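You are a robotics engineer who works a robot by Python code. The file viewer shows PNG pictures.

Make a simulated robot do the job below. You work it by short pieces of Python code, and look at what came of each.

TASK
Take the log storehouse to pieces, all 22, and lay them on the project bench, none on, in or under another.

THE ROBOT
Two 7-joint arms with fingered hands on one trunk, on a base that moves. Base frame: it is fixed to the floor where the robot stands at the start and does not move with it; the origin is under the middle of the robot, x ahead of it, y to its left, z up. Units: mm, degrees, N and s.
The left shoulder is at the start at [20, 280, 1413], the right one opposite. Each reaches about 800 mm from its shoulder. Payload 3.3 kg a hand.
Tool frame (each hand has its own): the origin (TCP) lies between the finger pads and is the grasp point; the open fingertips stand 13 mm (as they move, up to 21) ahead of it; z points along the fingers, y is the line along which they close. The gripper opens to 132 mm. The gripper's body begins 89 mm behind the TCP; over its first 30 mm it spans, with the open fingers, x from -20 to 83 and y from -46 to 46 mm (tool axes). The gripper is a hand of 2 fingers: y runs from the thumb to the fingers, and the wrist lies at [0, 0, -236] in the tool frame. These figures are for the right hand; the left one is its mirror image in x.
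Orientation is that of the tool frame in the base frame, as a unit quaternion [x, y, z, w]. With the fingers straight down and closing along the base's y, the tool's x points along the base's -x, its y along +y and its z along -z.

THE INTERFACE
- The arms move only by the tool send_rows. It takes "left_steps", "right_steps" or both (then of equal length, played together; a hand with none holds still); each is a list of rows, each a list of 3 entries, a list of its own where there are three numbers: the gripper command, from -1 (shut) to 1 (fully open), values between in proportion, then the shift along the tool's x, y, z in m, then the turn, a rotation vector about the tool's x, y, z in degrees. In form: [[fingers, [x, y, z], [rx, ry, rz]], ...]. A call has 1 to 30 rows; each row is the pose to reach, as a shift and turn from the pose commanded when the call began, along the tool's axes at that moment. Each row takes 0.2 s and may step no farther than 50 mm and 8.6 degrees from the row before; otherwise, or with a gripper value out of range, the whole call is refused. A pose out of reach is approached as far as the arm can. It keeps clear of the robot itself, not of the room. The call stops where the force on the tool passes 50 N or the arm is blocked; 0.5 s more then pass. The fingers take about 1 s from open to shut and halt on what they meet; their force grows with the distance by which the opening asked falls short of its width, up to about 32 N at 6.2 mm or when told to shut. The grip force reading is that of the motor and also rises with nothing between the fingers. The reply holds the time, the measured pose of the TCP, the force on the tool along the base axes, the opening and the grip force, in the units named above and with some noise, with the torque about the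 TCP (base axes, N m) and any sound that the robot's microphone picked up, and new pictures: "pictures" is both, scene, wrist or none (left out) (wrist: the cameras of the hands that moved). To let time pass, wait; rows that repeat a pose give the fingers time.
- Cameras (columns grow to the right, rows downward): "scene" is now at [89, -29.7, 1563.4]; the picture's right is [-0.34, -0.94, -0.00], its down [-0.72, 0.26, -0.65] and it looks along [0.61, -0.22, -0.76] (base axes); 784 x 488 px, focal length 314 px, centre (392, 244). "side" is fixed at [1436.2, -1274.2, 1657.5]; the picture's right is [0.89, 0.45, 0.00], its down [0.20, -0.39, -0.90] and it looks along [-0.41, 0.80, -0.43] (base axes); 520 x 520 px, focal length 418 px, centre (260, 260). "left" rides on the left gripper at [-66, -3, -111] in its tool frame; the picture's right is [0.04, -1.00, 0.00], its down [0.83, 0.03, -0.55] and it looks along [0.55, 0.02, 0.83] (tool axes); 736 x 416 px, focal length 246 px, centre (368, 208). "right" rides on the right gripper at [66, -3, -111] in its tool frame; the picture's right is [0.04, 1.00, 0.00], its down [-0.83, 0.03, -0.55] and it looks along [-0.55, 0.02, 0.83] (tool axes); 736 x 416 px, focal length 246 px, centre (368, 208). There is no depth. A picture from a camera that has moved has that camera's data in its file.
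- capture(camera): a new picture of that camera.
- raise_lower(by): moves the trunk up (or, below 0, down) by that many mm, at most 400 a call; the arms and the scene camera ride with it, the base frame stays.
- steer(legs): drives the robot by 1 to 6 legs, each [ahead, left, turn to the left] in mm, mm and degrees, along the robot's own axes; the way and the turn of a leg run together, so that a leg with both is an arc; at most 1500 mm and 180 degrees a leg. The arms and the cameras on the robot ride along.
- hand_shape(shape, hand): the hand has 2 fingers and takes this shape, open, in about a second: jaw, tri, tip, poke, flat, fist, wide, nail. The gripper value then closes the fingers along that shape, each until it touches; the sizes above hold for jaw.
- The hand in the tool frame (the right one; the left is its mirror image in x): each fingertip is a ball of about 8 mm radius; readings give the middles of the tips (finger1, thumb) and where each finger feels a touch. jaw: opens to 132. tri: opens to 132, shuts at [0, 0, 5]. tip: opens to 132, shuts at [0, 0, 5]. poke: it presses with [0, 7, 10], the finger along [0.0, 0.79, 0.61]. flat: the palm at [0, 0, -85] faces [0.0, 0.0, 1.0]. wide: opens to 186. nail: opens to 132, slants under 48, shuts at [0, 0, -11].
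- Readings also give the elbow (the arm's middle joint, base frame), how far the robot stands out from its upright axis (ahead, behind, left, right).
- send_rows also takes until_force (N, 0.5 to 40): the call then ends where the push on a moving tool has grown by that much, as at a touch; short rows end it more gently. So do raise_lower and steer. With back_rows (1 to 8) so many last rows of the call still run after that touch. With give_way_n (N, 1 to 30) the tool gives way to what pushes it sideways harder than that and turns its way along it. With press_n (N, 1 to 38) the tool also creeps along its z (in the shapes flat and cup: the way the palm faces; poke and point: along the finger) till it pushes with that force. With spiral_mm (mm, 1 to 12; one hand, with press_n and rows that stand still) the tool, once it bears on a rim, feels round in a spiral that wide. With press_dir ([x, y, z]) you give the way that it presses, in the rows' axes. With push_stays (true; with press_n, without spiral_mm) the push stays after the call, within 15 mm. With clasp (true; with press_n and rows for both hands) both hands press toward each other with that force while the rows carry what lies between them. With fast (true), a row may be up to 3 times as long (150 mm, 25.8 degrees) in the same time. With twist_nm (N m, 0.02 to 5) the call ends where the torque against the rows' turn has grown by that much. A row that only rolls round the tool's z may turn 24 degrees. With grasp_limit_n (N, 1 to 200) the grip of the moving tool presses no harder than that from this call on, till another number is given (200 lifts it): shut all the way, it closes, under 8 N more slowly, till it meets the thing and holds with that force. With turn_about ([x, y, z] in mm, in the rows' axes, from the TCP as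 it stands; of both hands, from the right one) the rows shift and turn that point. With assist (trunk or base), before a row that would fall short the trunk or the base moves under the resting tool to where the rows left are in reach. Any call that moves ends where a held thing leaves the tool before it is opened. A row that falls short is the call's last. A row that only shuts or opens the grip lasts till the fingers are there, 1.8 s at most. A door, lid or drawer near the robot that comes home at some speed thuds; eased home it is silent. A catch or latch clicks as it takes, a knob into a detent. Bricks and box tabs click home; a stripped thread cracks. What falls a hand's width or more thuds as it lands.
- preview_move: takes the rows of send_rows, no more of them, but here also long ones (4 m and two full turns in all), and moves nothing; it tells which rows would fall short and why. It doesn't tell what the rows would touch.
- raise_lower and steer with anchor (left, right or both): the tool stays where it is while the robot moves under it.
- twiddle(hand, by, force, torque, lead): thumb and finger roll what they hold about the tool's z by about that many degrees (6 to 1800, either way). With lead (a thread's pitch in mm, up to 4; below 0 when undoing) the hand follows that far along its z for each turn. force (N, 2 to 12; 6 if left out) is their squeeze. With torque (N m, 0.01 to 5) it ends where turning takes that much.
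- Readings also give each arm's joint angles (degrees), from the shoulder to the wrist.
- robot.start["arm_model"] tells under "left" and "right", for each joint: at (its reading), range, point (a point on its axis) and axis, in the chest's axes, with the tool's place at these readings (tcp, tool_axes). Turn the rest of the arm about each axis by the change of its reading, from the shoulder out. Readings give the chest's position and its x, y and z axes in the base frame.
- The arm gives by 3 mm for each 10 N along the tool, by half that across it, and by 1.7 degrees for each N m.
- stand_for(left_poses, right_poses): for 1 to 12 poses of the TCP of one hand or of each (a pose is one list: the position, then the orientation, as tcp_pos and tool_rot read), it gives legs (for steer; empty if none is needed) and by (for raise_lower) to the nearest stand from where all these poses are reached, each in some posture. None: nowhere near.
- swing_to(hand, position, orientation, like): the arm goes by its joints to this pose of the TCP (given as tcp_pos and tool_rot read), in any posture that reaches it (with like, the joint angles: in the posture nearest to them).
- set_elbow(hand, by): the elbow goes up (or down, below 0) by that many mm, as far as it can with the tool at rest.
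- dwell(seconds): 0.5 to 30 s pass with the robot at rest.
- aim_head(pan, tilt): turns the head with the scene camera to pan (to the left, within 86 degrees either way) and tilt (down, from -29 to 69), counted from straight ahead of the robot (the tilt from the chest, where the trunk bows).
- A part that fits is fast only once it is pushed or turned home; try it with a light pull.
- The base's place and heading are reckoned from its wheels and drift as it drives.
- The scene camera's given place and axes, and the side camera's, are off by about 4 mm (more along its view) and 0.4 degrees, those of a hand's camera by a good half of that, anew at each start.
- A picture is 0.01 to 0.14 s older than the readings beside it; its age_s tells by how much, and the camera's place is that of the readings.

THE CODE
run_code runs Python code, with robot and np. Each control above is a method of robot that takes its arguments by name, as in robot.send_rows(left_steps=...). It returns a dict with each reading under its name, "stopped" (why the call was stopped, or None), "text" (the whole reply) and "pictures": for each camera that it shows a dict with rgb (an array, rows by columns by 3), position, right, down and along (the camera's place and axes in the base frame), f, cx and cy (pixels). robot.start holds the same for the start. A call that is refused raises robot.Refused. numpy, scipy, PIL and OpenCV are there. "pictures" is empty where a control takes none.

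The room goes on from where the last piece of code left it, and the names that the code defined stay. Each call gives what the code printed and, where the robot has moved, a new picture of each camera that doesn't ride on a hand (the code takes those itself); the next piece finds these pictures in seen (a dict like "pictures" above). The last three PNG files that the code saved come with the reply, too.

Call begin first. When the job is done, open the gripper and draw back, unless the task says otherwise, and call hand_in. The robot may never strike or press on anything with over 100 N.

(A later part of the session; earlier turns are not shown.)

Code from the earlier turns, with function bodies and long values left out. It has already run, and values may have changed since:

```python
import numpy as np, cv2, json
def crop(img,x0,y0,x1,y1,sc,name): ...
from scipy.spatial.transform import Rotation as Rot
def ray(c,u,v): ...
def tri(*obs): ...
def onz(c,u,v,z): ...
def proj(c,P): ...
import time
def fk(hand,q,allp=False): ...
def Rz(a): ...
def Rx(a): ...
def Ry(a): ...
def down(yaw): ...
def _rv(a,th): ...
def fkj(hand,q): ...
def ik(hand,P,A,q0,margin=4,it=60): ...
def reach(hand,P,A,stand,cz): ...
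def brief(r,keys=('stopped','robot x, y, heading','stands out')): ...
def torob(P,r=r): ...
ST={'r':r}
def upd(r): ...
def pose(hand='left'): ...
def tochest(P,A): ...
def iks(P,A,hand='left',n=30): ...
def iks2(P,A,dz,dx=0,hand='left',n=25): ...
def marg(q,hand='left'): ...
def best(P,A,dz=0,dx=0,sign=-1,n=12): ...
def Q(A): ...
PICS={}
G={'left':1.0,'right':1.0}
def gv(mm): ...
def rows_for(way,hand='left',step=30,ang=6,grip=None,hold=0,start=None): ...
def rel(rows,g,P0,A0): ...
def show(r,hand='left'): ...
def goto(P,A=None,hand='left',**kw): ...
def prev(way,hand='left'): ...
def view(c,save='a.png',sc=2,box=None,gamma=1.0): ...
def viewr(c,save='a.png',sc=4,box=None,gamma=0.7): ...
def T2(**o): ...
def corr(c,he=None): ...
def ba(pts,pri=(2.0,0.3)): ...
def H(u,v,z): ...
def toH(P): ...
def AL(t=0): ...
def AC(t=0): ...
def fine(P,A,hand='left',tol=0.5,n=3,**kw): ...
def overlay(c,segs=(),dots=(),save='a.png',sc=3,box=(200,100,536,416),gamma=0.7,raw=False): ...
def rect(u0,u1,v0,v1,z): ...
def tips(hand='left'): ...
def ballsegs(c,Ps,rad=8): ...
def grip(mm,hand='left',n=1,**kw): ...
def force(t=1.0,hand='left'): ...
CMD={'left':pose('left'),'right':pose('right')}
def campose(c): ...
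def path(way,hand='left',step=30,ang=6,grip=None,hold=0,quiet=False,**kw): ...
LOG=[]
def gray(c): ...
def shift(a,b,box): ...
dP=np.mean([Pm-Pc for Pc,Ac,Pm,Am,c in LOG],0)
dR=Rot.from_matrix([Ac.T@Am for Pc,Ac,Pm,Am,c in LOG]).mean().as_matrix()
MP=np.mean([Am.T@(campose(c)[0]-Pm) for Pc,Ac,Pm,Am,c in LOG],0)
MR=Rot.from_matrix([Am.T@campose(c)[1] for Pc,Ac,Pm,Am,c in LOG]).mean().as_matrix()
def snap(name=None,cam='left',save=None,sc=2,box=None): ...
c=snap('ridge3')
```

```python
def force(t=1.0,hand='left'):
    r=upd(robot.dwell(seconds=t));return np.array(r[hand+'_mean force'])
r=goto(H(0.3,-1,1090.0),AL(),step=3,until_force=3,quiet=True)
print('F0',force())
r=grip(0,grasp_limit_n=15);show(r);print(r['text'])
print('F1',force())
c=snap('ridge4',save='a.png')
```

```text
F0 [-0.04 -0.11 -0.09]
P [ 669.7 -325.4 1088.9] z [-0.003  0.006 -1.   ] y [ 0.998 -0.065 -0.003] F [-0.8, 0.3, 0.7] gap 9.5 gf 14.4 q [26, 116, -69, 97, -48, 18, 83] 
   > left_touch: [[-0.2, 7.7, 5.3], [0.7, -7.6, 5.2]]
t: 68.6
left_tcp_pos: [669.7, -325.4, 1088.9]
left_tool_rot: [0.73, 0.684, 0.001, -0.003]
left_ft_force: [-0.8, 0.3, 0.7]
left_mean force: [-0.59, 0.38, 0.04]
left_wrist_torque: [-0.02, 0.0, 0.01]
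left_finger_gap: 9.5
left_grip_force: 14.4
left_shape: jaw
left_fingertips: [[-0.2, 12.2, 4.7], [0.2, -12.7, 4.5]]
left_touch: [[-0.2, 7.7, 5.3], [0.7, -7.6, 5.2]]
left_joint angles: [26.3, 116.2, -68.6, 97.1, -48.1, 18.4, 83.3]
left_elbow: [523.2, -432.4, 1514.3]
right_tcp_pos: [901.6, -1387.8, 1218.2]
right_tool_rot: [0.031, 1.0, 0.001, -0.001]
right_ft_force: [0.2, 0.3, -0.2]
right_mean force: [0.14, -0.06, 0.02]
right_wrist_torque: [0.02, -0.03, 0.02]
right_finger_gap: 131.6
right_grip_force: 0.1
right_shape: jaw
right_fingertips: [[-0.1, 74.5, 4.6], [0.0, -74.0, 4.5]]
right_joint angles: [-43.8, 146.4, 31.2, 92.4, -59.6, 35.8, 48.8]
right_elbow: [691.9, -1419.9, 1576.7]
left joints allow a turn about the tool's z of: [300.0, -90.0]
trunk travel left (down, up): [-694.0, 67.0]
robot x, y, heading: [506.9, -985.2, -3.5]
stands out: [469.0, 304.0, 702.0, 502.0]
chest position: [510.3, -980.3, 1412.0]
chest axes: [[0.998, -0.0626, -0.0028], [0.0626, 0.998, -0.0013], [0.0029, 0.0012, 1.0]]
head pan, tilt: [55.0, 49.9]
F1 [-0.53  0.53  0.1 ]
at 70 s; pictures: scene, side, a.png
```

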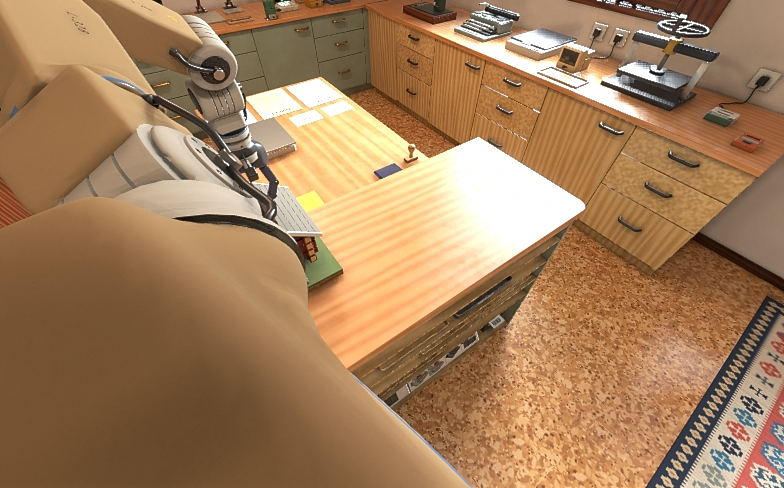

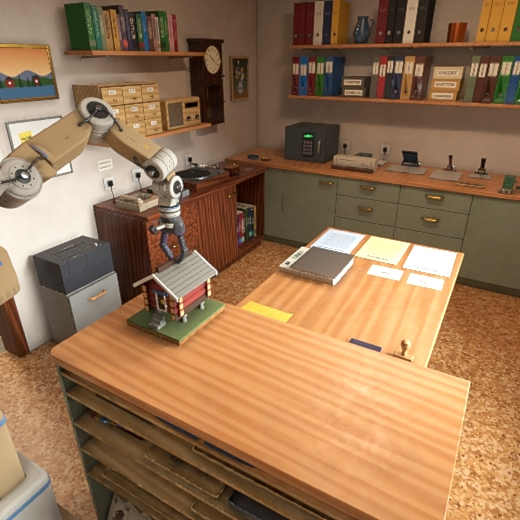

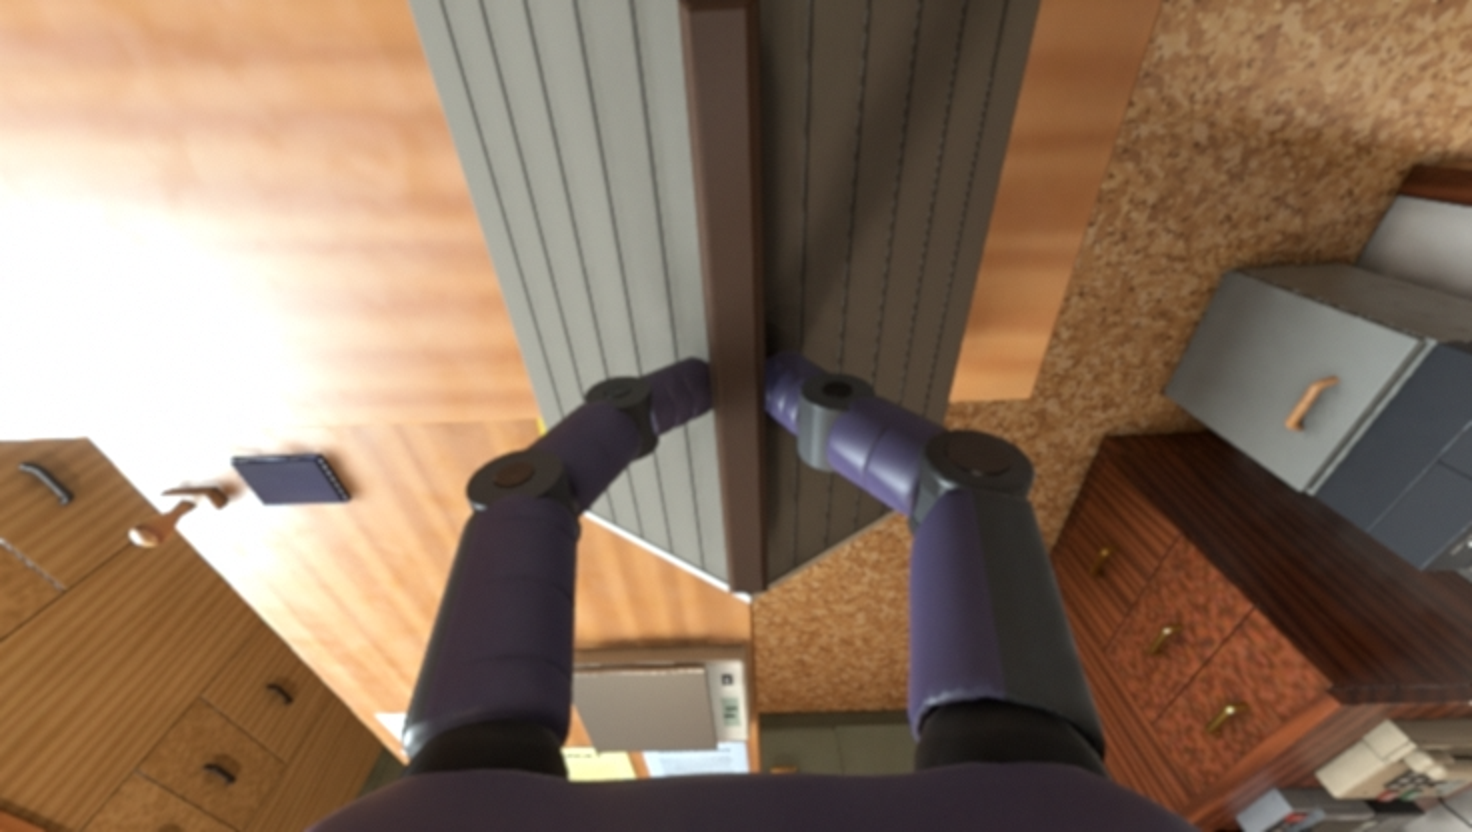

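```python
def up(d,**kw):
    P,A=CMD['left'];return goto(P+[0,0,d],A,**kw)
for d in (3,4,8):
    r=up(d,step=2,hold=3,quiet=True,until_force=8);print(CMD['left'][0].round(1),r['left_mean force'],r['left_wrist_torque'],r['left_finger_gap'],r.get('left_touch'),r['stopped'])
c=snap('roof1',save='a.png')
D=robot.capture(camera='side')['pictures']['side'];view(D,'b.png',6,(110,210,240,355))
```

```text
[ 669.2 -327.  1093. ] [0.26, 0.1, -1.12] [-0.02, -0.01, 0.0] 9.4 [[-0.2, 6.9, 4.3], [0.1, -8.0, 4.7]] None
[ 669.2 -327.  1097. ] [0.2, -0.19, -1.2] [-0.01, 0.0, -0.02] 9.4 [[-0.7, 7.1, 4.7], [0.3, -7.5, 5.1]] None
[ 669.2 -327.  1105. ] [-0.35, 0.0, -1.21] [0.01, -0.02, -0.01] 9.4 [[-0.6, 6.4, 5.4], [0.1, -6.3, 5.1]] None
at 74 s; pictures: scene, side, a.png, b.png
```

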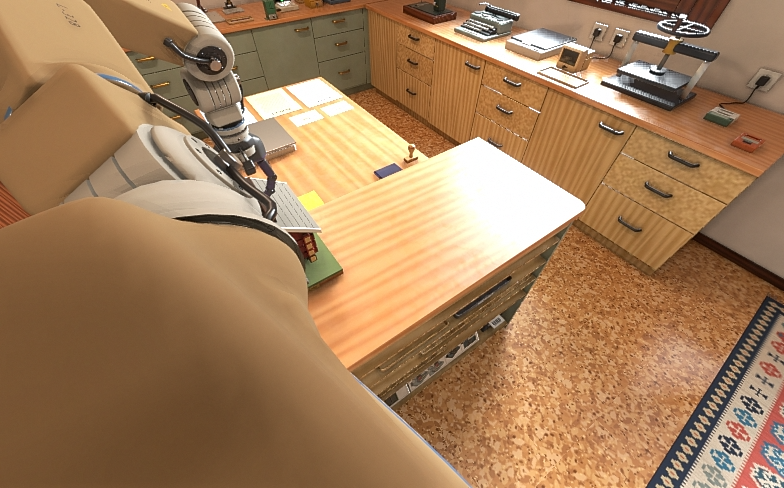

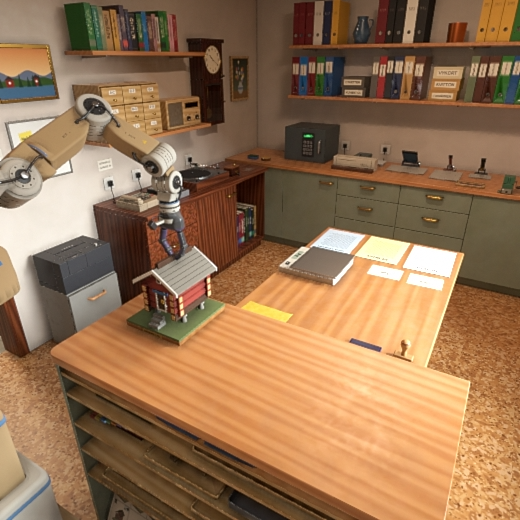

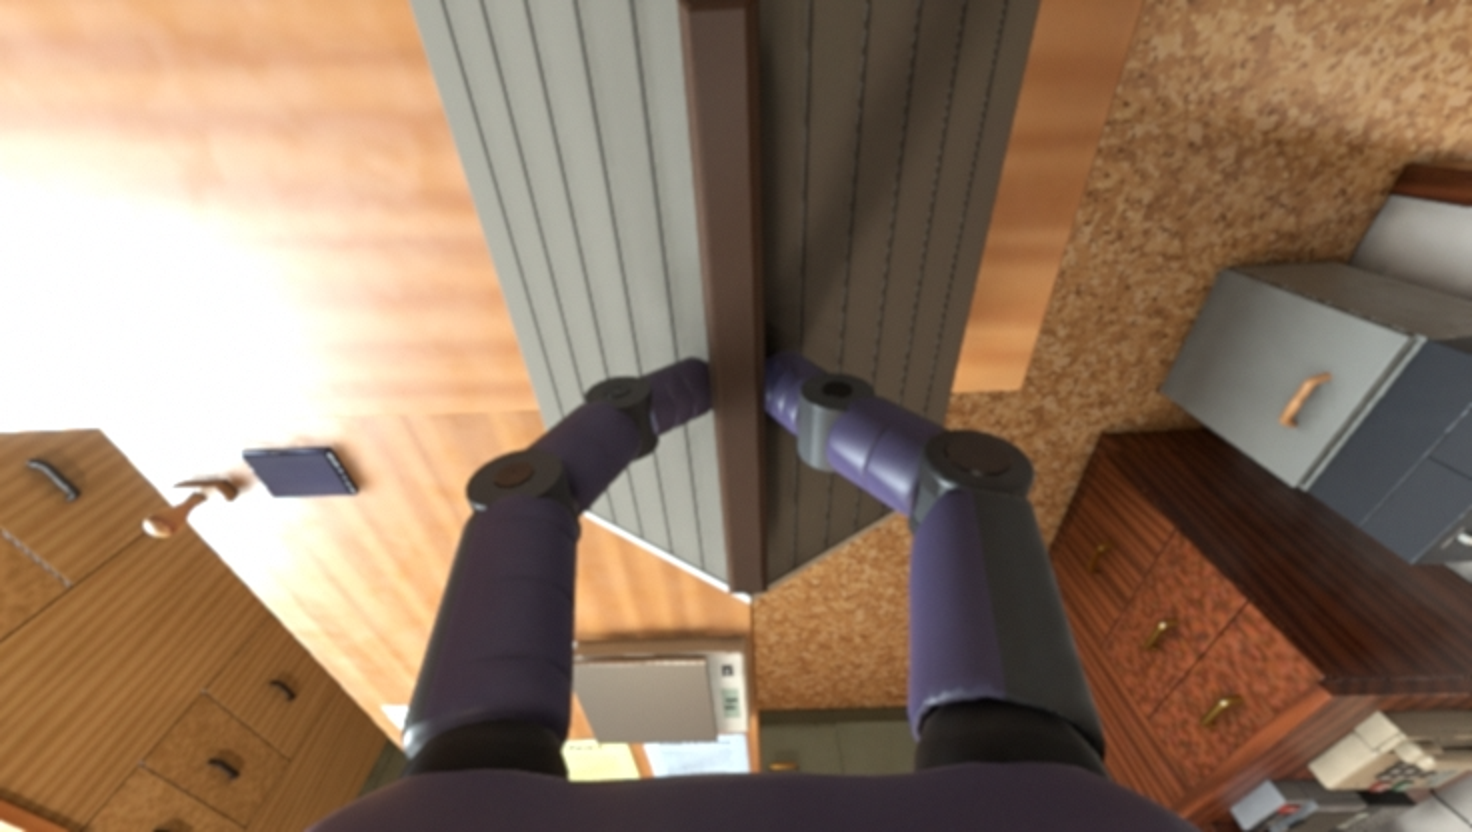

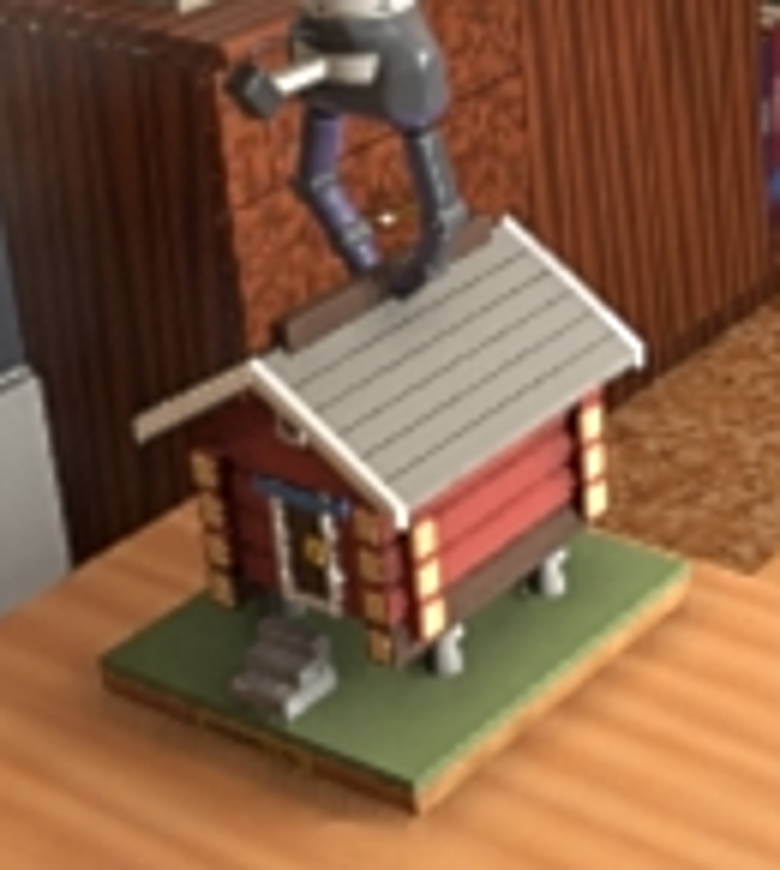

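```python
r=up(25,step=5,quiet=True);r=up(65,step=12)
r=path([(H(260,-60,1190),AL()),(H(290,-150,1120),AL())],step=18)
r=upd(robot.steer(legs=[[400,0,0]]));brief(r);show(r)
CMD['left']=pose()
c=snap('roof2',save='a.png')
```

```text
P [ 668.8 -327.4 1195.2] z [-0.003  0.006 -1.   ] y [ 0.998 -0.065 -0.003] F [0.2, 0.8, -1.4] gap 9.4 gf 15.3 q [24, 129, -56, 99, -59, 30, 81] 
   > left_touch: [[0.3, 7.2, 5.2], [0.1, -6.6, 5.1]]
P [ 949.5 -495.4 1119. ] z [ 0.  0. -1.] y [ 0.998 -0.065  0.   ] F [-0.5, 0.2, -0.5] gap 9.4 gf 15.1 q [-55, 135, 20, 79, -50, 31, 120] 
   > left_touch: [[-0.6, 6.4, 5.3], [0.5, -7.1, 5.4]]
{'stopped': None, 'robot x, y, heading': [909.2, -1007.9, -3.6], 'stands out': [469.0, 307.0, 563.0, 506.0]}
P [1350.2 -518.3 1118.2] z [ 0.  0. -1.] y [ 0.998 -0.065  0.   ] F [0.4, 0.8, -0.4] gap 9.4 gf 15.2 q [-55, 135, 19, 79, -50, 31, 120] 
   > left_touch: [[0.2, 7.1, 4.5], [-0.5, -7.3, 4.8]]
at 86 s; pictures: scene, side, a.png
```

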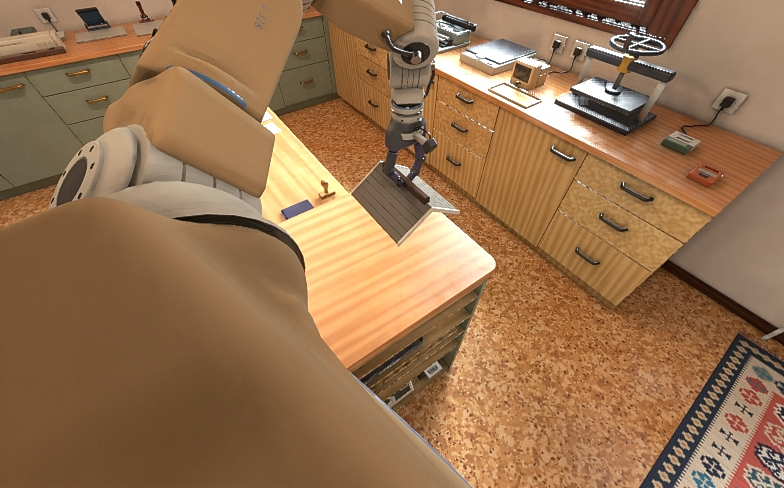

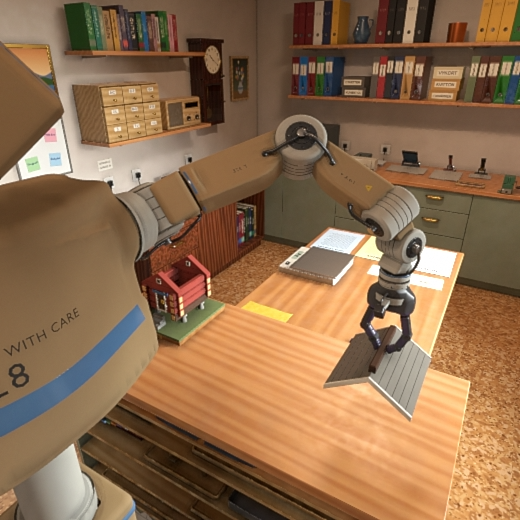

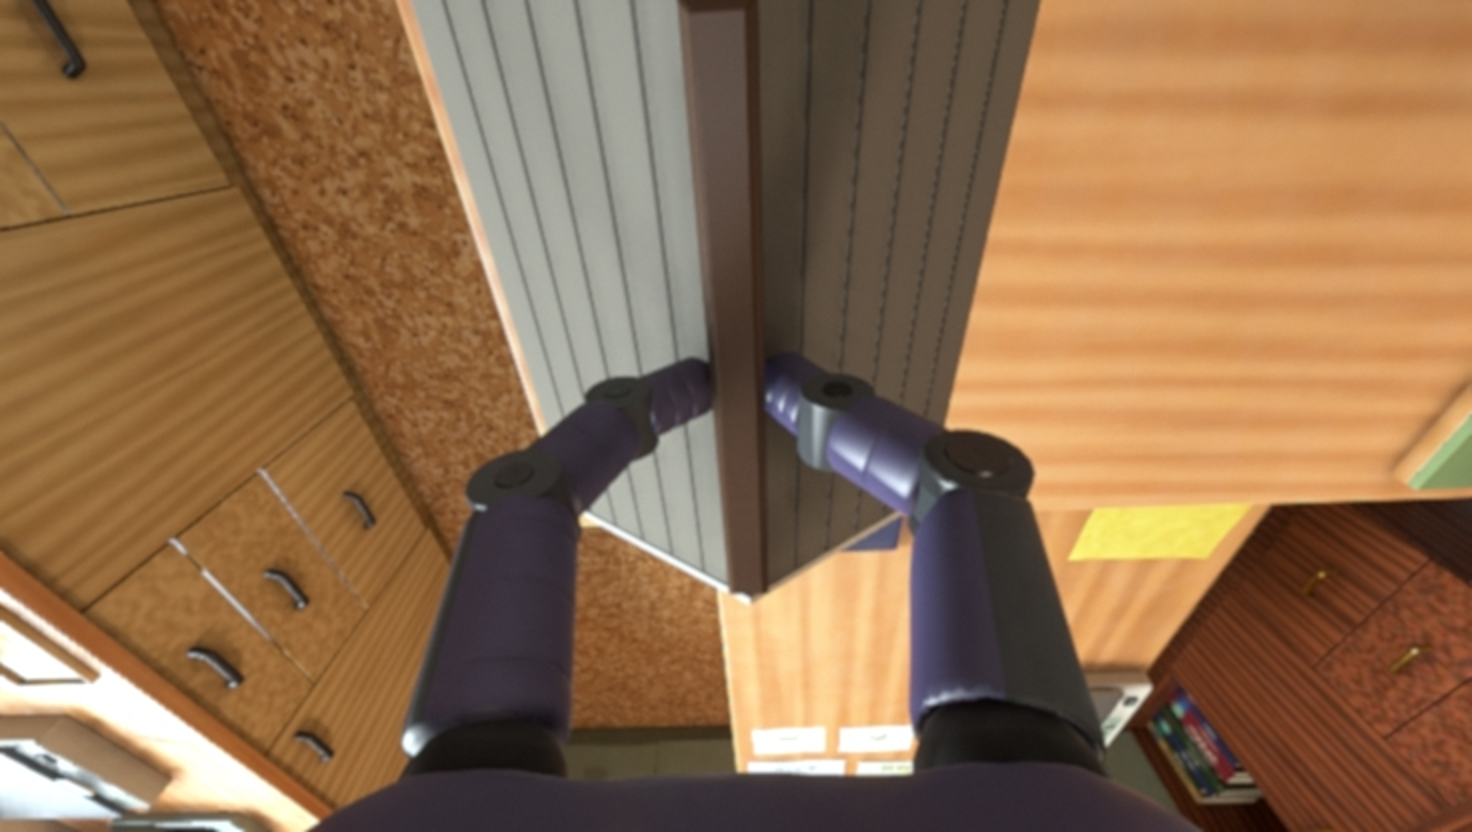

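```python
print(toH(onz(c,400/2,0,882)),toH(onz(c,540/2,425/2,882)),toH(CMD['left'][0]))
P=CMD['left'][0].copy()
print(prev([([P[0],P[1],945],AL())]))
r=goto([P[0],P[1],972],AL(),step=20,hold=1)
r=goto([P[0],P[1],940],AL(),step=2,until_force=2.0)
print(force(),pose()[0])
c=snap('roof3',save='a.png')
```

```text
[ 869.90533581 -263.31184311  882.        ] [867.80293939  17.13704694 882.        ] [ 692.18968204 -147.93976501 1118.2       ]
left hand would fall short: row 1, 2 (row 1: joint 1, 2 at its end (1 is at the shoulder); short by 4.0 mm and 0.0 degrees; another posture of the arm reaches the last pose; with assist the robot looks for a place from which the rows are in reach)
left fingertips at the last pose, as now bent (base frame): [[1362.0, -520.0, 941.0], [1338.0, -519.0, 941.0]]
!!! off by 64.0
P [1346.7 -518.9 1035.9] z [-0.001  0.001 -1.   ] y [ 0.998 -0.065 -0.001] F [-0.7, -0.9, -1.1] gap 9.0 gf 14.9 q [-65, 146, -3, 78, -12, 31, 141] 
   > left_touch: [[-0.2, 6.5, 5.5], [0.8, -7.4, 5.4]]
   > left hand out of reach, approached as far as the arm can: row 5 (row 5: joint 1, 2 at its end (1 is at the shoulder); short by 8.0 mm and 0.0 degrees)
!!! off by 95.6
P [1346.6 -518.7 1035.5] z [ 0.  0. -1.] y [ 0.998 -0.065  0.   ] F [0.1, -0.4, -0.8] gap 9.0 gf 14.9 q [-65, 146, -3, 79, -12, 31, 141] 
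   > left_touch: [[0.3, 6.6, 5.0], [0.3, -6.4, 5.2]]
   > left hand out of reach, approached as far as the arm can: row 2 (row 2: joint 1, 2 at its end (1 is at the shoulder); short by 3.0 mm and 0.0 degrees)
[-0.11 -0.07 -1.26] [1346.8 -518.7 1035.5]
at 89 s; pictures: scene, side, a.png
```

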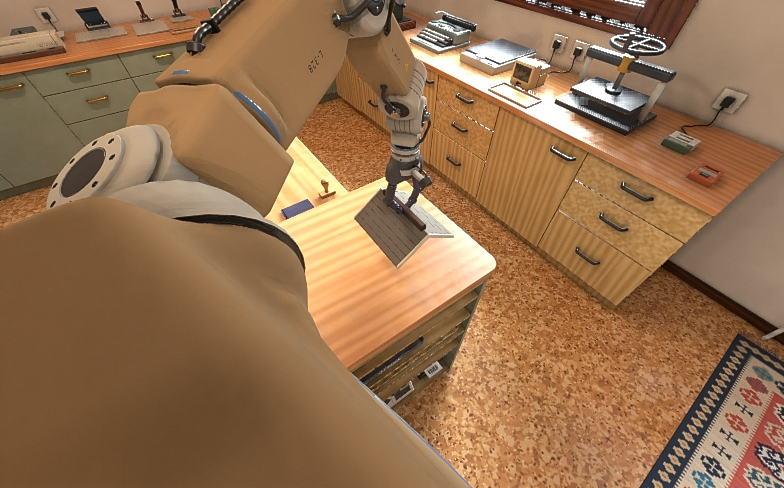

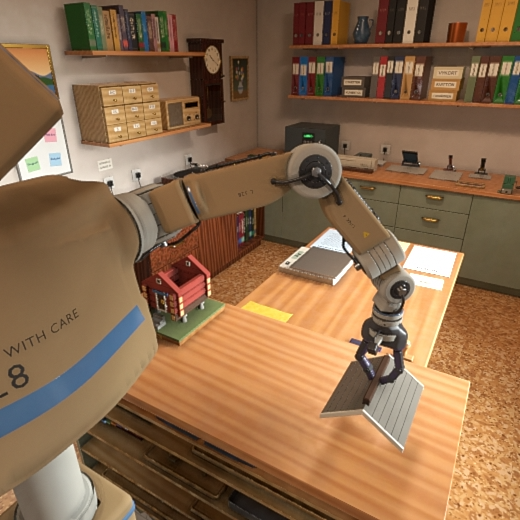

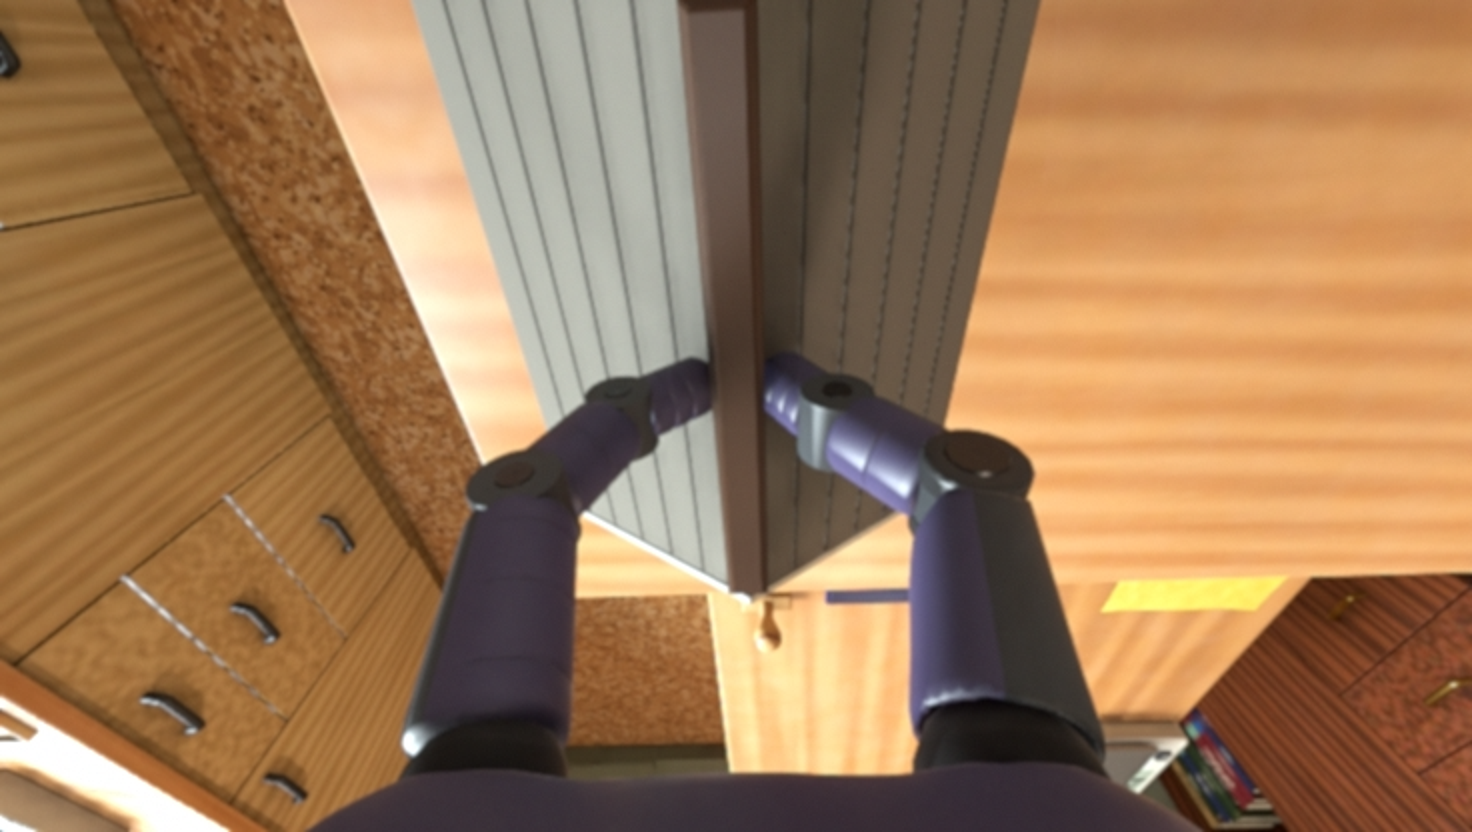

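```python
class Short(Exception): pass
def path(way,hand='left',step=30,ang=6,grip=None,hold=0,quiet=False,check=True,**kw):
    rows,g=rows_for(way,hand,step,ang,grip,hold,start=CMD[hand])
    if check:
        P0,A0=CMD[hand];pr,_=rows_for(way,hand,40,12,start=CMD[hand])
        if len(pr)>30: pr,_=rows_for(way,hand,80,24,start=CMD[hand])
        t=robot.preview_move(**{hand+'_steps':rel(pr[:30],g,P0,A0)})['text']
        if 'every row is in reach' not in t: raise Short(t)
    G[hand]=g
    while rows:
        P0,A0=CMD[hand];k=min(30,len(rows))
        while k>1 and Rot.from_matrix(A0.T@rows[k-1][1]).magnitude()>np.radians(150):k-=1
        r=upd(robot.send_rows(**{hand+'_steps':rel(rows[:k],g,P0,A0)},**kw))
        CMD[hand]=rows[k-1];rows=rows[k:]
        if r['stopped']:
            CMD[hand]=pose(hand);break
        if 'out of reach' in r['text']:
            CMD[hand]=pose(hand);show(r,hand);raise Short('fell short while moving')
    e=np.linalg.norm(pose(hand)[0]-CMD[hand][0])
    if e>5: print('!!! off by',round(e,1))
    if not quiet or r['stopped'] or e>5: show(r,hand)
    return r
def trunk(by,**kw):
    r=upd(robot.raise_lower(by=by,**kw));
    for h in CMD: CMD[h]=pose(h)
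    show(r);print(r['chest position'],r['chest axes']);return r
CMD['left']=pose()
r=goto([1340,-510,1085],AL(),step=15)
r=trunk(-110)
```

```text
P [1338.5 -511.1 1082.8] z [ 0.001 -0.001 -1.   ] y [ 0.998 -0.065  0.001] F [0.9, -0.6, -1.4] gap 9.0 gf 15.3 q [-56, 140, 3, 82, -28, 32, 131] 
   > left_touch: [[-0.5, 6.2, 4.7], [0.6, -6.9, 5.7]]
P [1340.4 -510.3  973.7] z [ 0.  0. -1.] y [ 0.998 -0.065  0.   ] F [0.1, 0.8, -0.7] gap 9.0 gf 14.2 q [-59, 133, 19, 79, -45, 28, 121] 
   > left_touch: [[0.1, 6.5, 4.7], [0.1, -7.4, 5.5]]
[914.0, -1006.3, 1301.8] [[0.998, -0.063, -0.01], [0.063, 0.998, -0.0007], [0.01, 0.0001, 0.9999]]
at 92 s; pictures: scene, side
```

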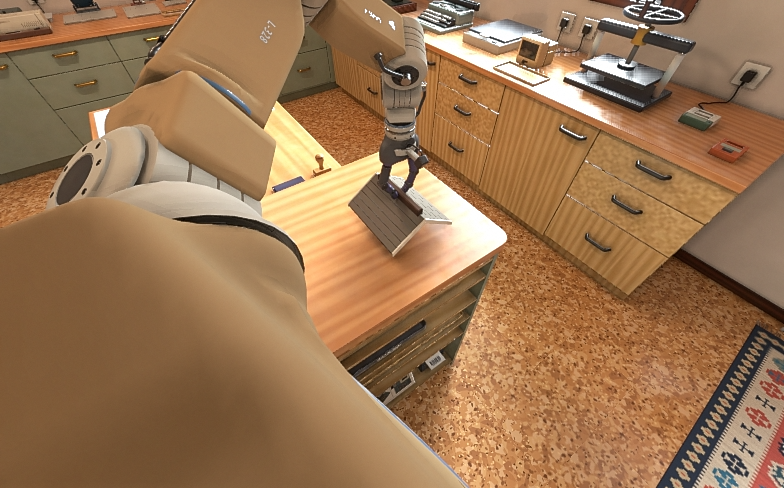

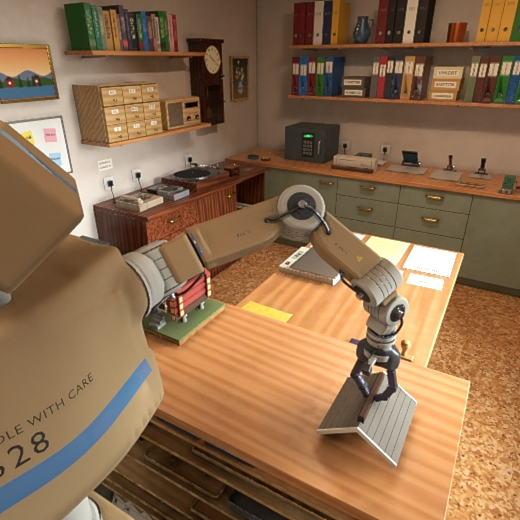

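```python
r=goto([1340,-510,940],AL(),step=2,until_force=2.0)
print(force(),pose()[0])
c=snap('roof3',save='a.png')
```

```text
P [1340.6 -510.8  956.2] z [ 0.  0. -1.] y [ 0.998 -0.065  0.   ] F [0.2, -0.2, -0.2] gap 9.1 gf 15.4 q [-62, 133, 19, 78, -43, 27, 121] STOP:stopped in row 11 (left hand): the force on the tool changed by as much as was asked; the commanded pose now lies on the row's line, as far along as the tool got
   > left_touch: [[-0.8, 6.7, 5.3], [-0.7, -7.4, 3.9]]
[ 0.2  -0.52 -0.06] [1340.6 -510.8  956.2]
at 96 s; pictures: scene, side, a.png
```

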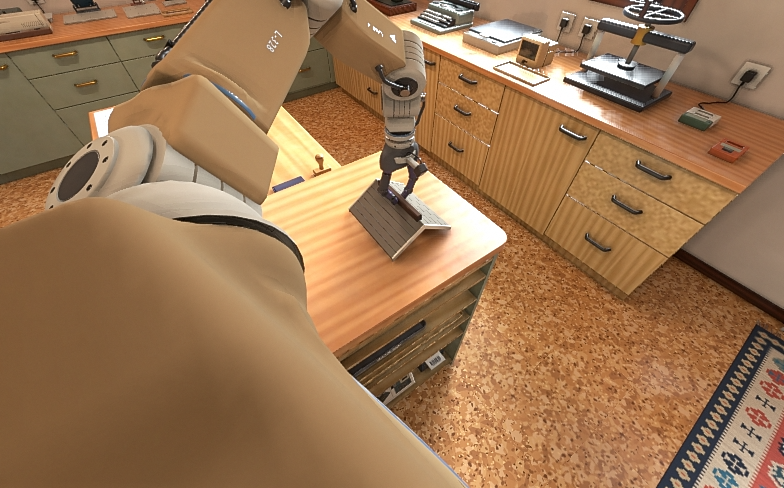

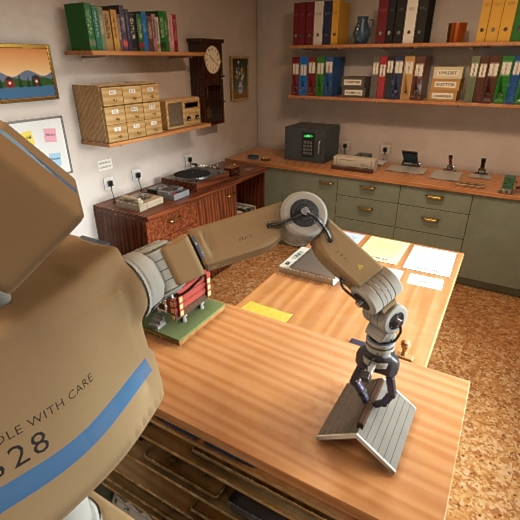

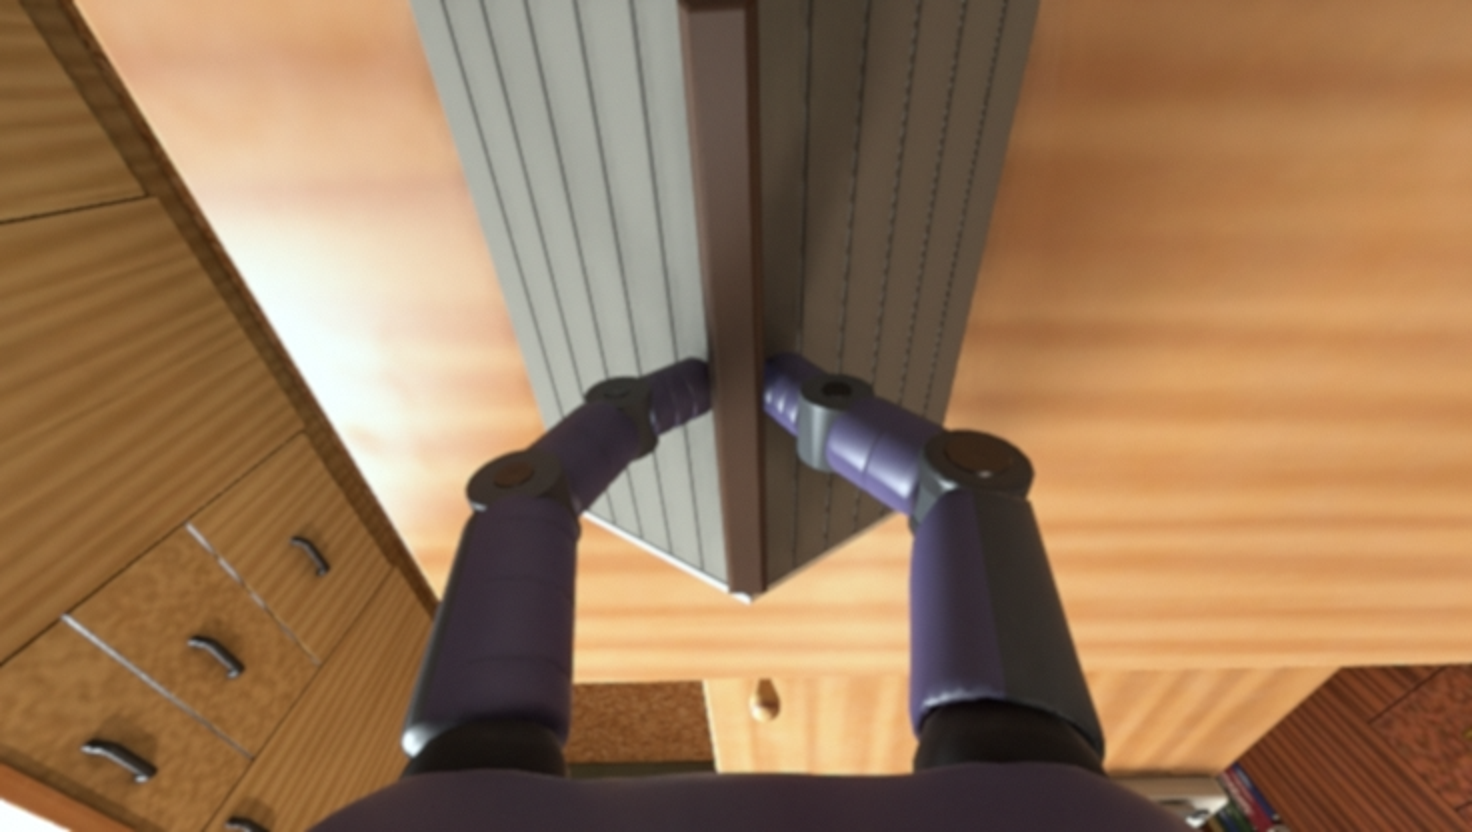

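```python
r=grip(32);show(r)
r=up(20,step=5,quiet=True);r=up(40,step=20)
c=snap('roof4',save='a.png')
r=trunk(110)
r=goto(np.array(CMD['left'][0])+[-150,130,60],AL())
r=upd(robot.steer(legs=[[-250,0,0]]));brief(r);show(r)
CMD['left']=pose()
c=snap('st1',save='b.png')
```

```text
P [1340.4 -510.7  956.1] z [ 0.  0. -1.] y [ 0.998 -0.065  0.   ] F [-0.1, -0.5, 0.3] gap 32.1 gf 0.0 q [-62, 133, 19, 78, -43, 27, 121] 
P [1340.5 -510.3 1016.5] z [ 0.001 -0.001 -1.   ] y [ 0.998 -0.065  0.001] F [1.2, 0.5, -0.1] gap 32.0 gf 0.0 q [-52, 134, 17, 81, -50, 31, 119] 
P [1340.8 -511.6 1125.4] z [ 0.  0. -1.] y [ 0.998 -0.065  0.   ] F [0.1, -0.7, -0.3] gap 32.0 gf 0.1 q [-53, 133, 20, 80, -53, 30, 117] 
[913.2, -1005.7, 1411.6] [[0.998, -0.063, -0.0047], [0.063, 0.998, -0.0006], [0.0047, 0.0003, 1.0]]
P [1188.1 -379.3 1186.4] z [ 0.  0. -1.] y [ 0.998 -0.065  0.   ] F [0.0, -0.2, 1.2] gap 32.0 gf 0.0 q [-3, 117, -19, 87, -70, 28, 88] 
{'stopped': None, 'robot x, y, heading': [661.1, -989.7, -4.1], 'stands out': [469.0, 302.0, 683.0, 503.0]}
P [ 943.9 -364.1 1186.8] z [ 0.006 -0.    -1.   ] y [ 0.998 -0.069  0.006] F [0.3, 0.2, -0.1] gap 32.0 gf 0.0 q [-2, 117, -19, 87, -69, 28, 88]
at 106 s; pictures: scene, side, a.png, b.png
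```

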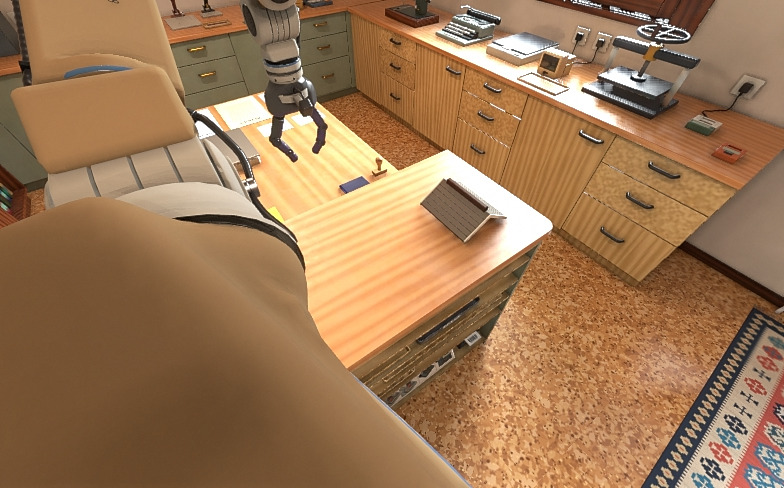

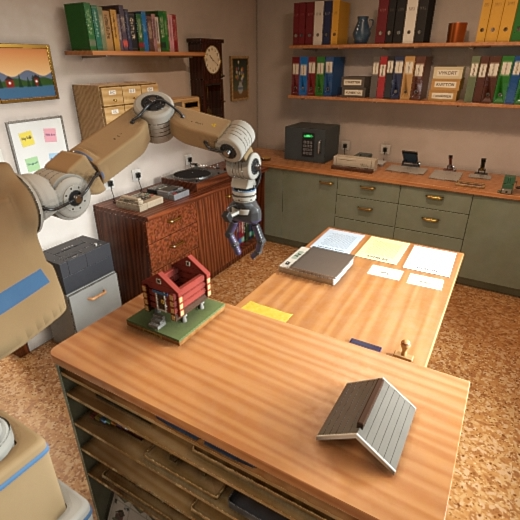

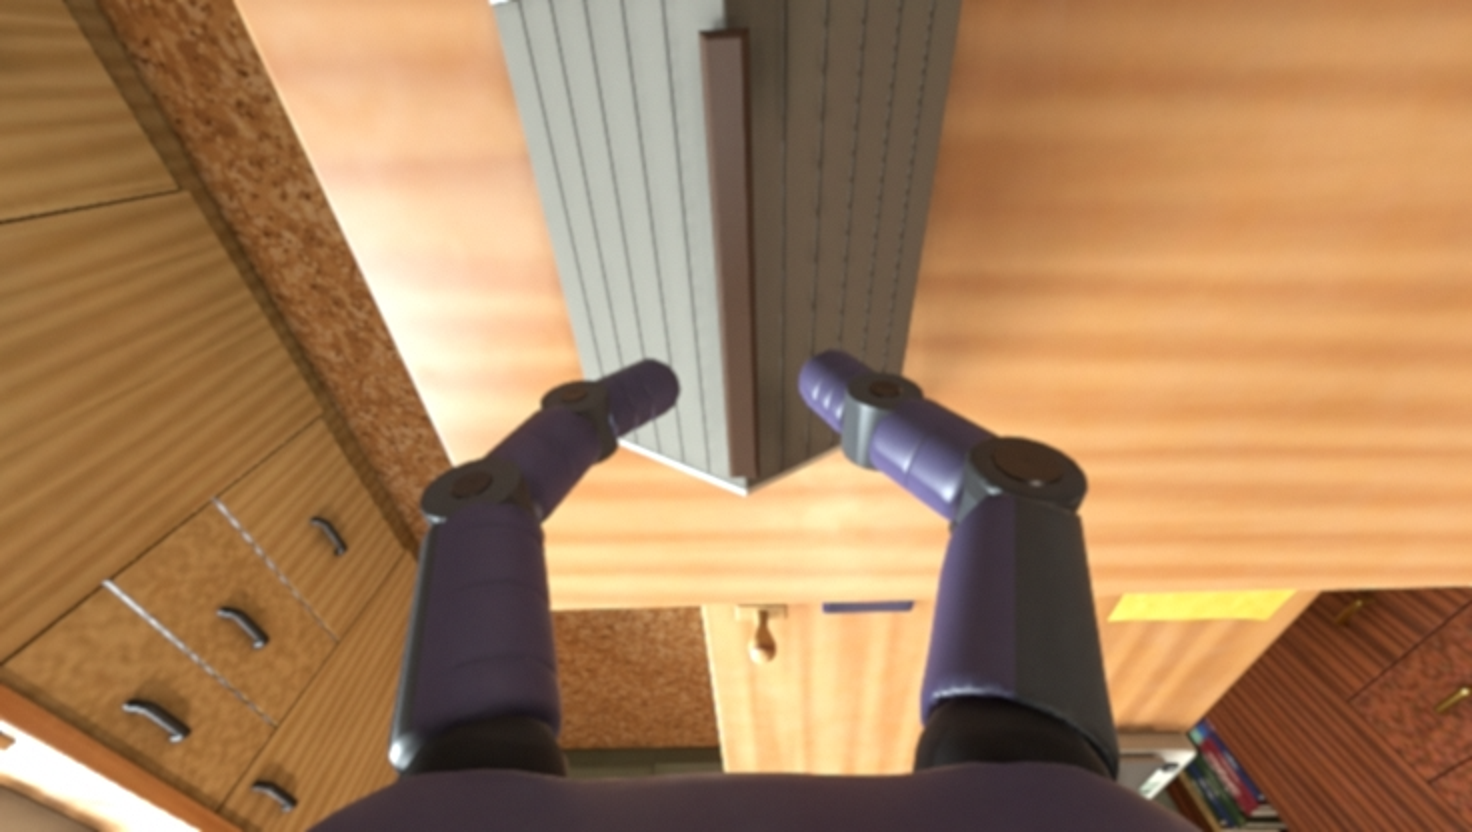

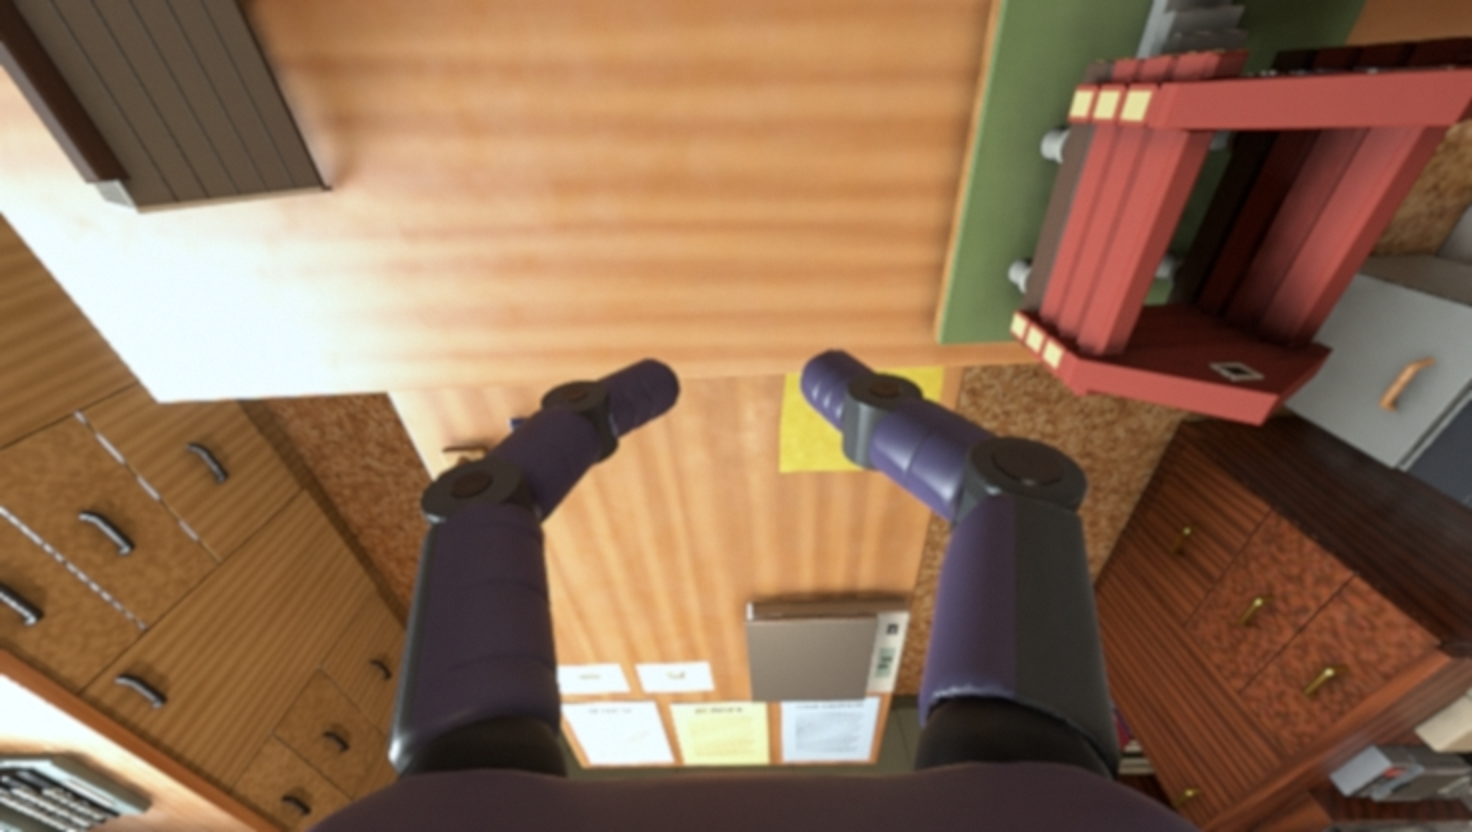

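```python
r=path([(H(0,-30,1150),AL())],grip=1.0,hold=1)
c=snap('o1',save='a.png')
r=path([(H(0,10,1130),AC())],hold=1)
c=snap('o2',save='b.png')
def okpath(way,start=None):
    P0,A0=CMD['left'];pr,_=rows_for(way,'left',60,20,start=CMD['left'])
    return 'every row is in reach' in robot.preview_move(left_steps=rel(pr[:30],G['left'],P0,A0))['text']
t0=time.time()
for nm,A in (('AL',AL()),('AC',AC())):
    print(nm)
    for v in (80,0,-80,-160,-240,-300):
        print('%5d'%v,''.join('#' if okpath([(H(u,v,1050),A),(H(u,v,892),A)]) else '.' for u in range(-200,521,60)))
print(time.time()-t0)
```

```text
P [ 668.2 -356.6 1149.1] z [ 0.002  0.004 -1.   ] y [ 0.998 -0.064  0.001] F [-0.1, 0.5, -0.4] gap 130.9 gf 0.0 q [48, 143, -91, 111, -52, 20, 65] 
P [ 669.6 -317.7 1130.3] z [ 0.002 -0.    -1.   ] y [-0.07  -0.998 -0.   ] F [0.7, 0.9, 0.3] gap 130.9 gf 0.1 q [34, 135, -98, 100, -33, 27, -23] 
AL
   80 ..#####......
    0 ##########...
  -80 ###########..
 -160 ############.
 -240 .##....####..
 -300 ........###..
AC
   80 ..#####......
    0 ##########...
  -80 ###########..
 -160 ############.
 -240 .##....####..
 -300 ........###..
74.95877289772034
at 112 s; pictures: scene, side, a.png, b.png
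```

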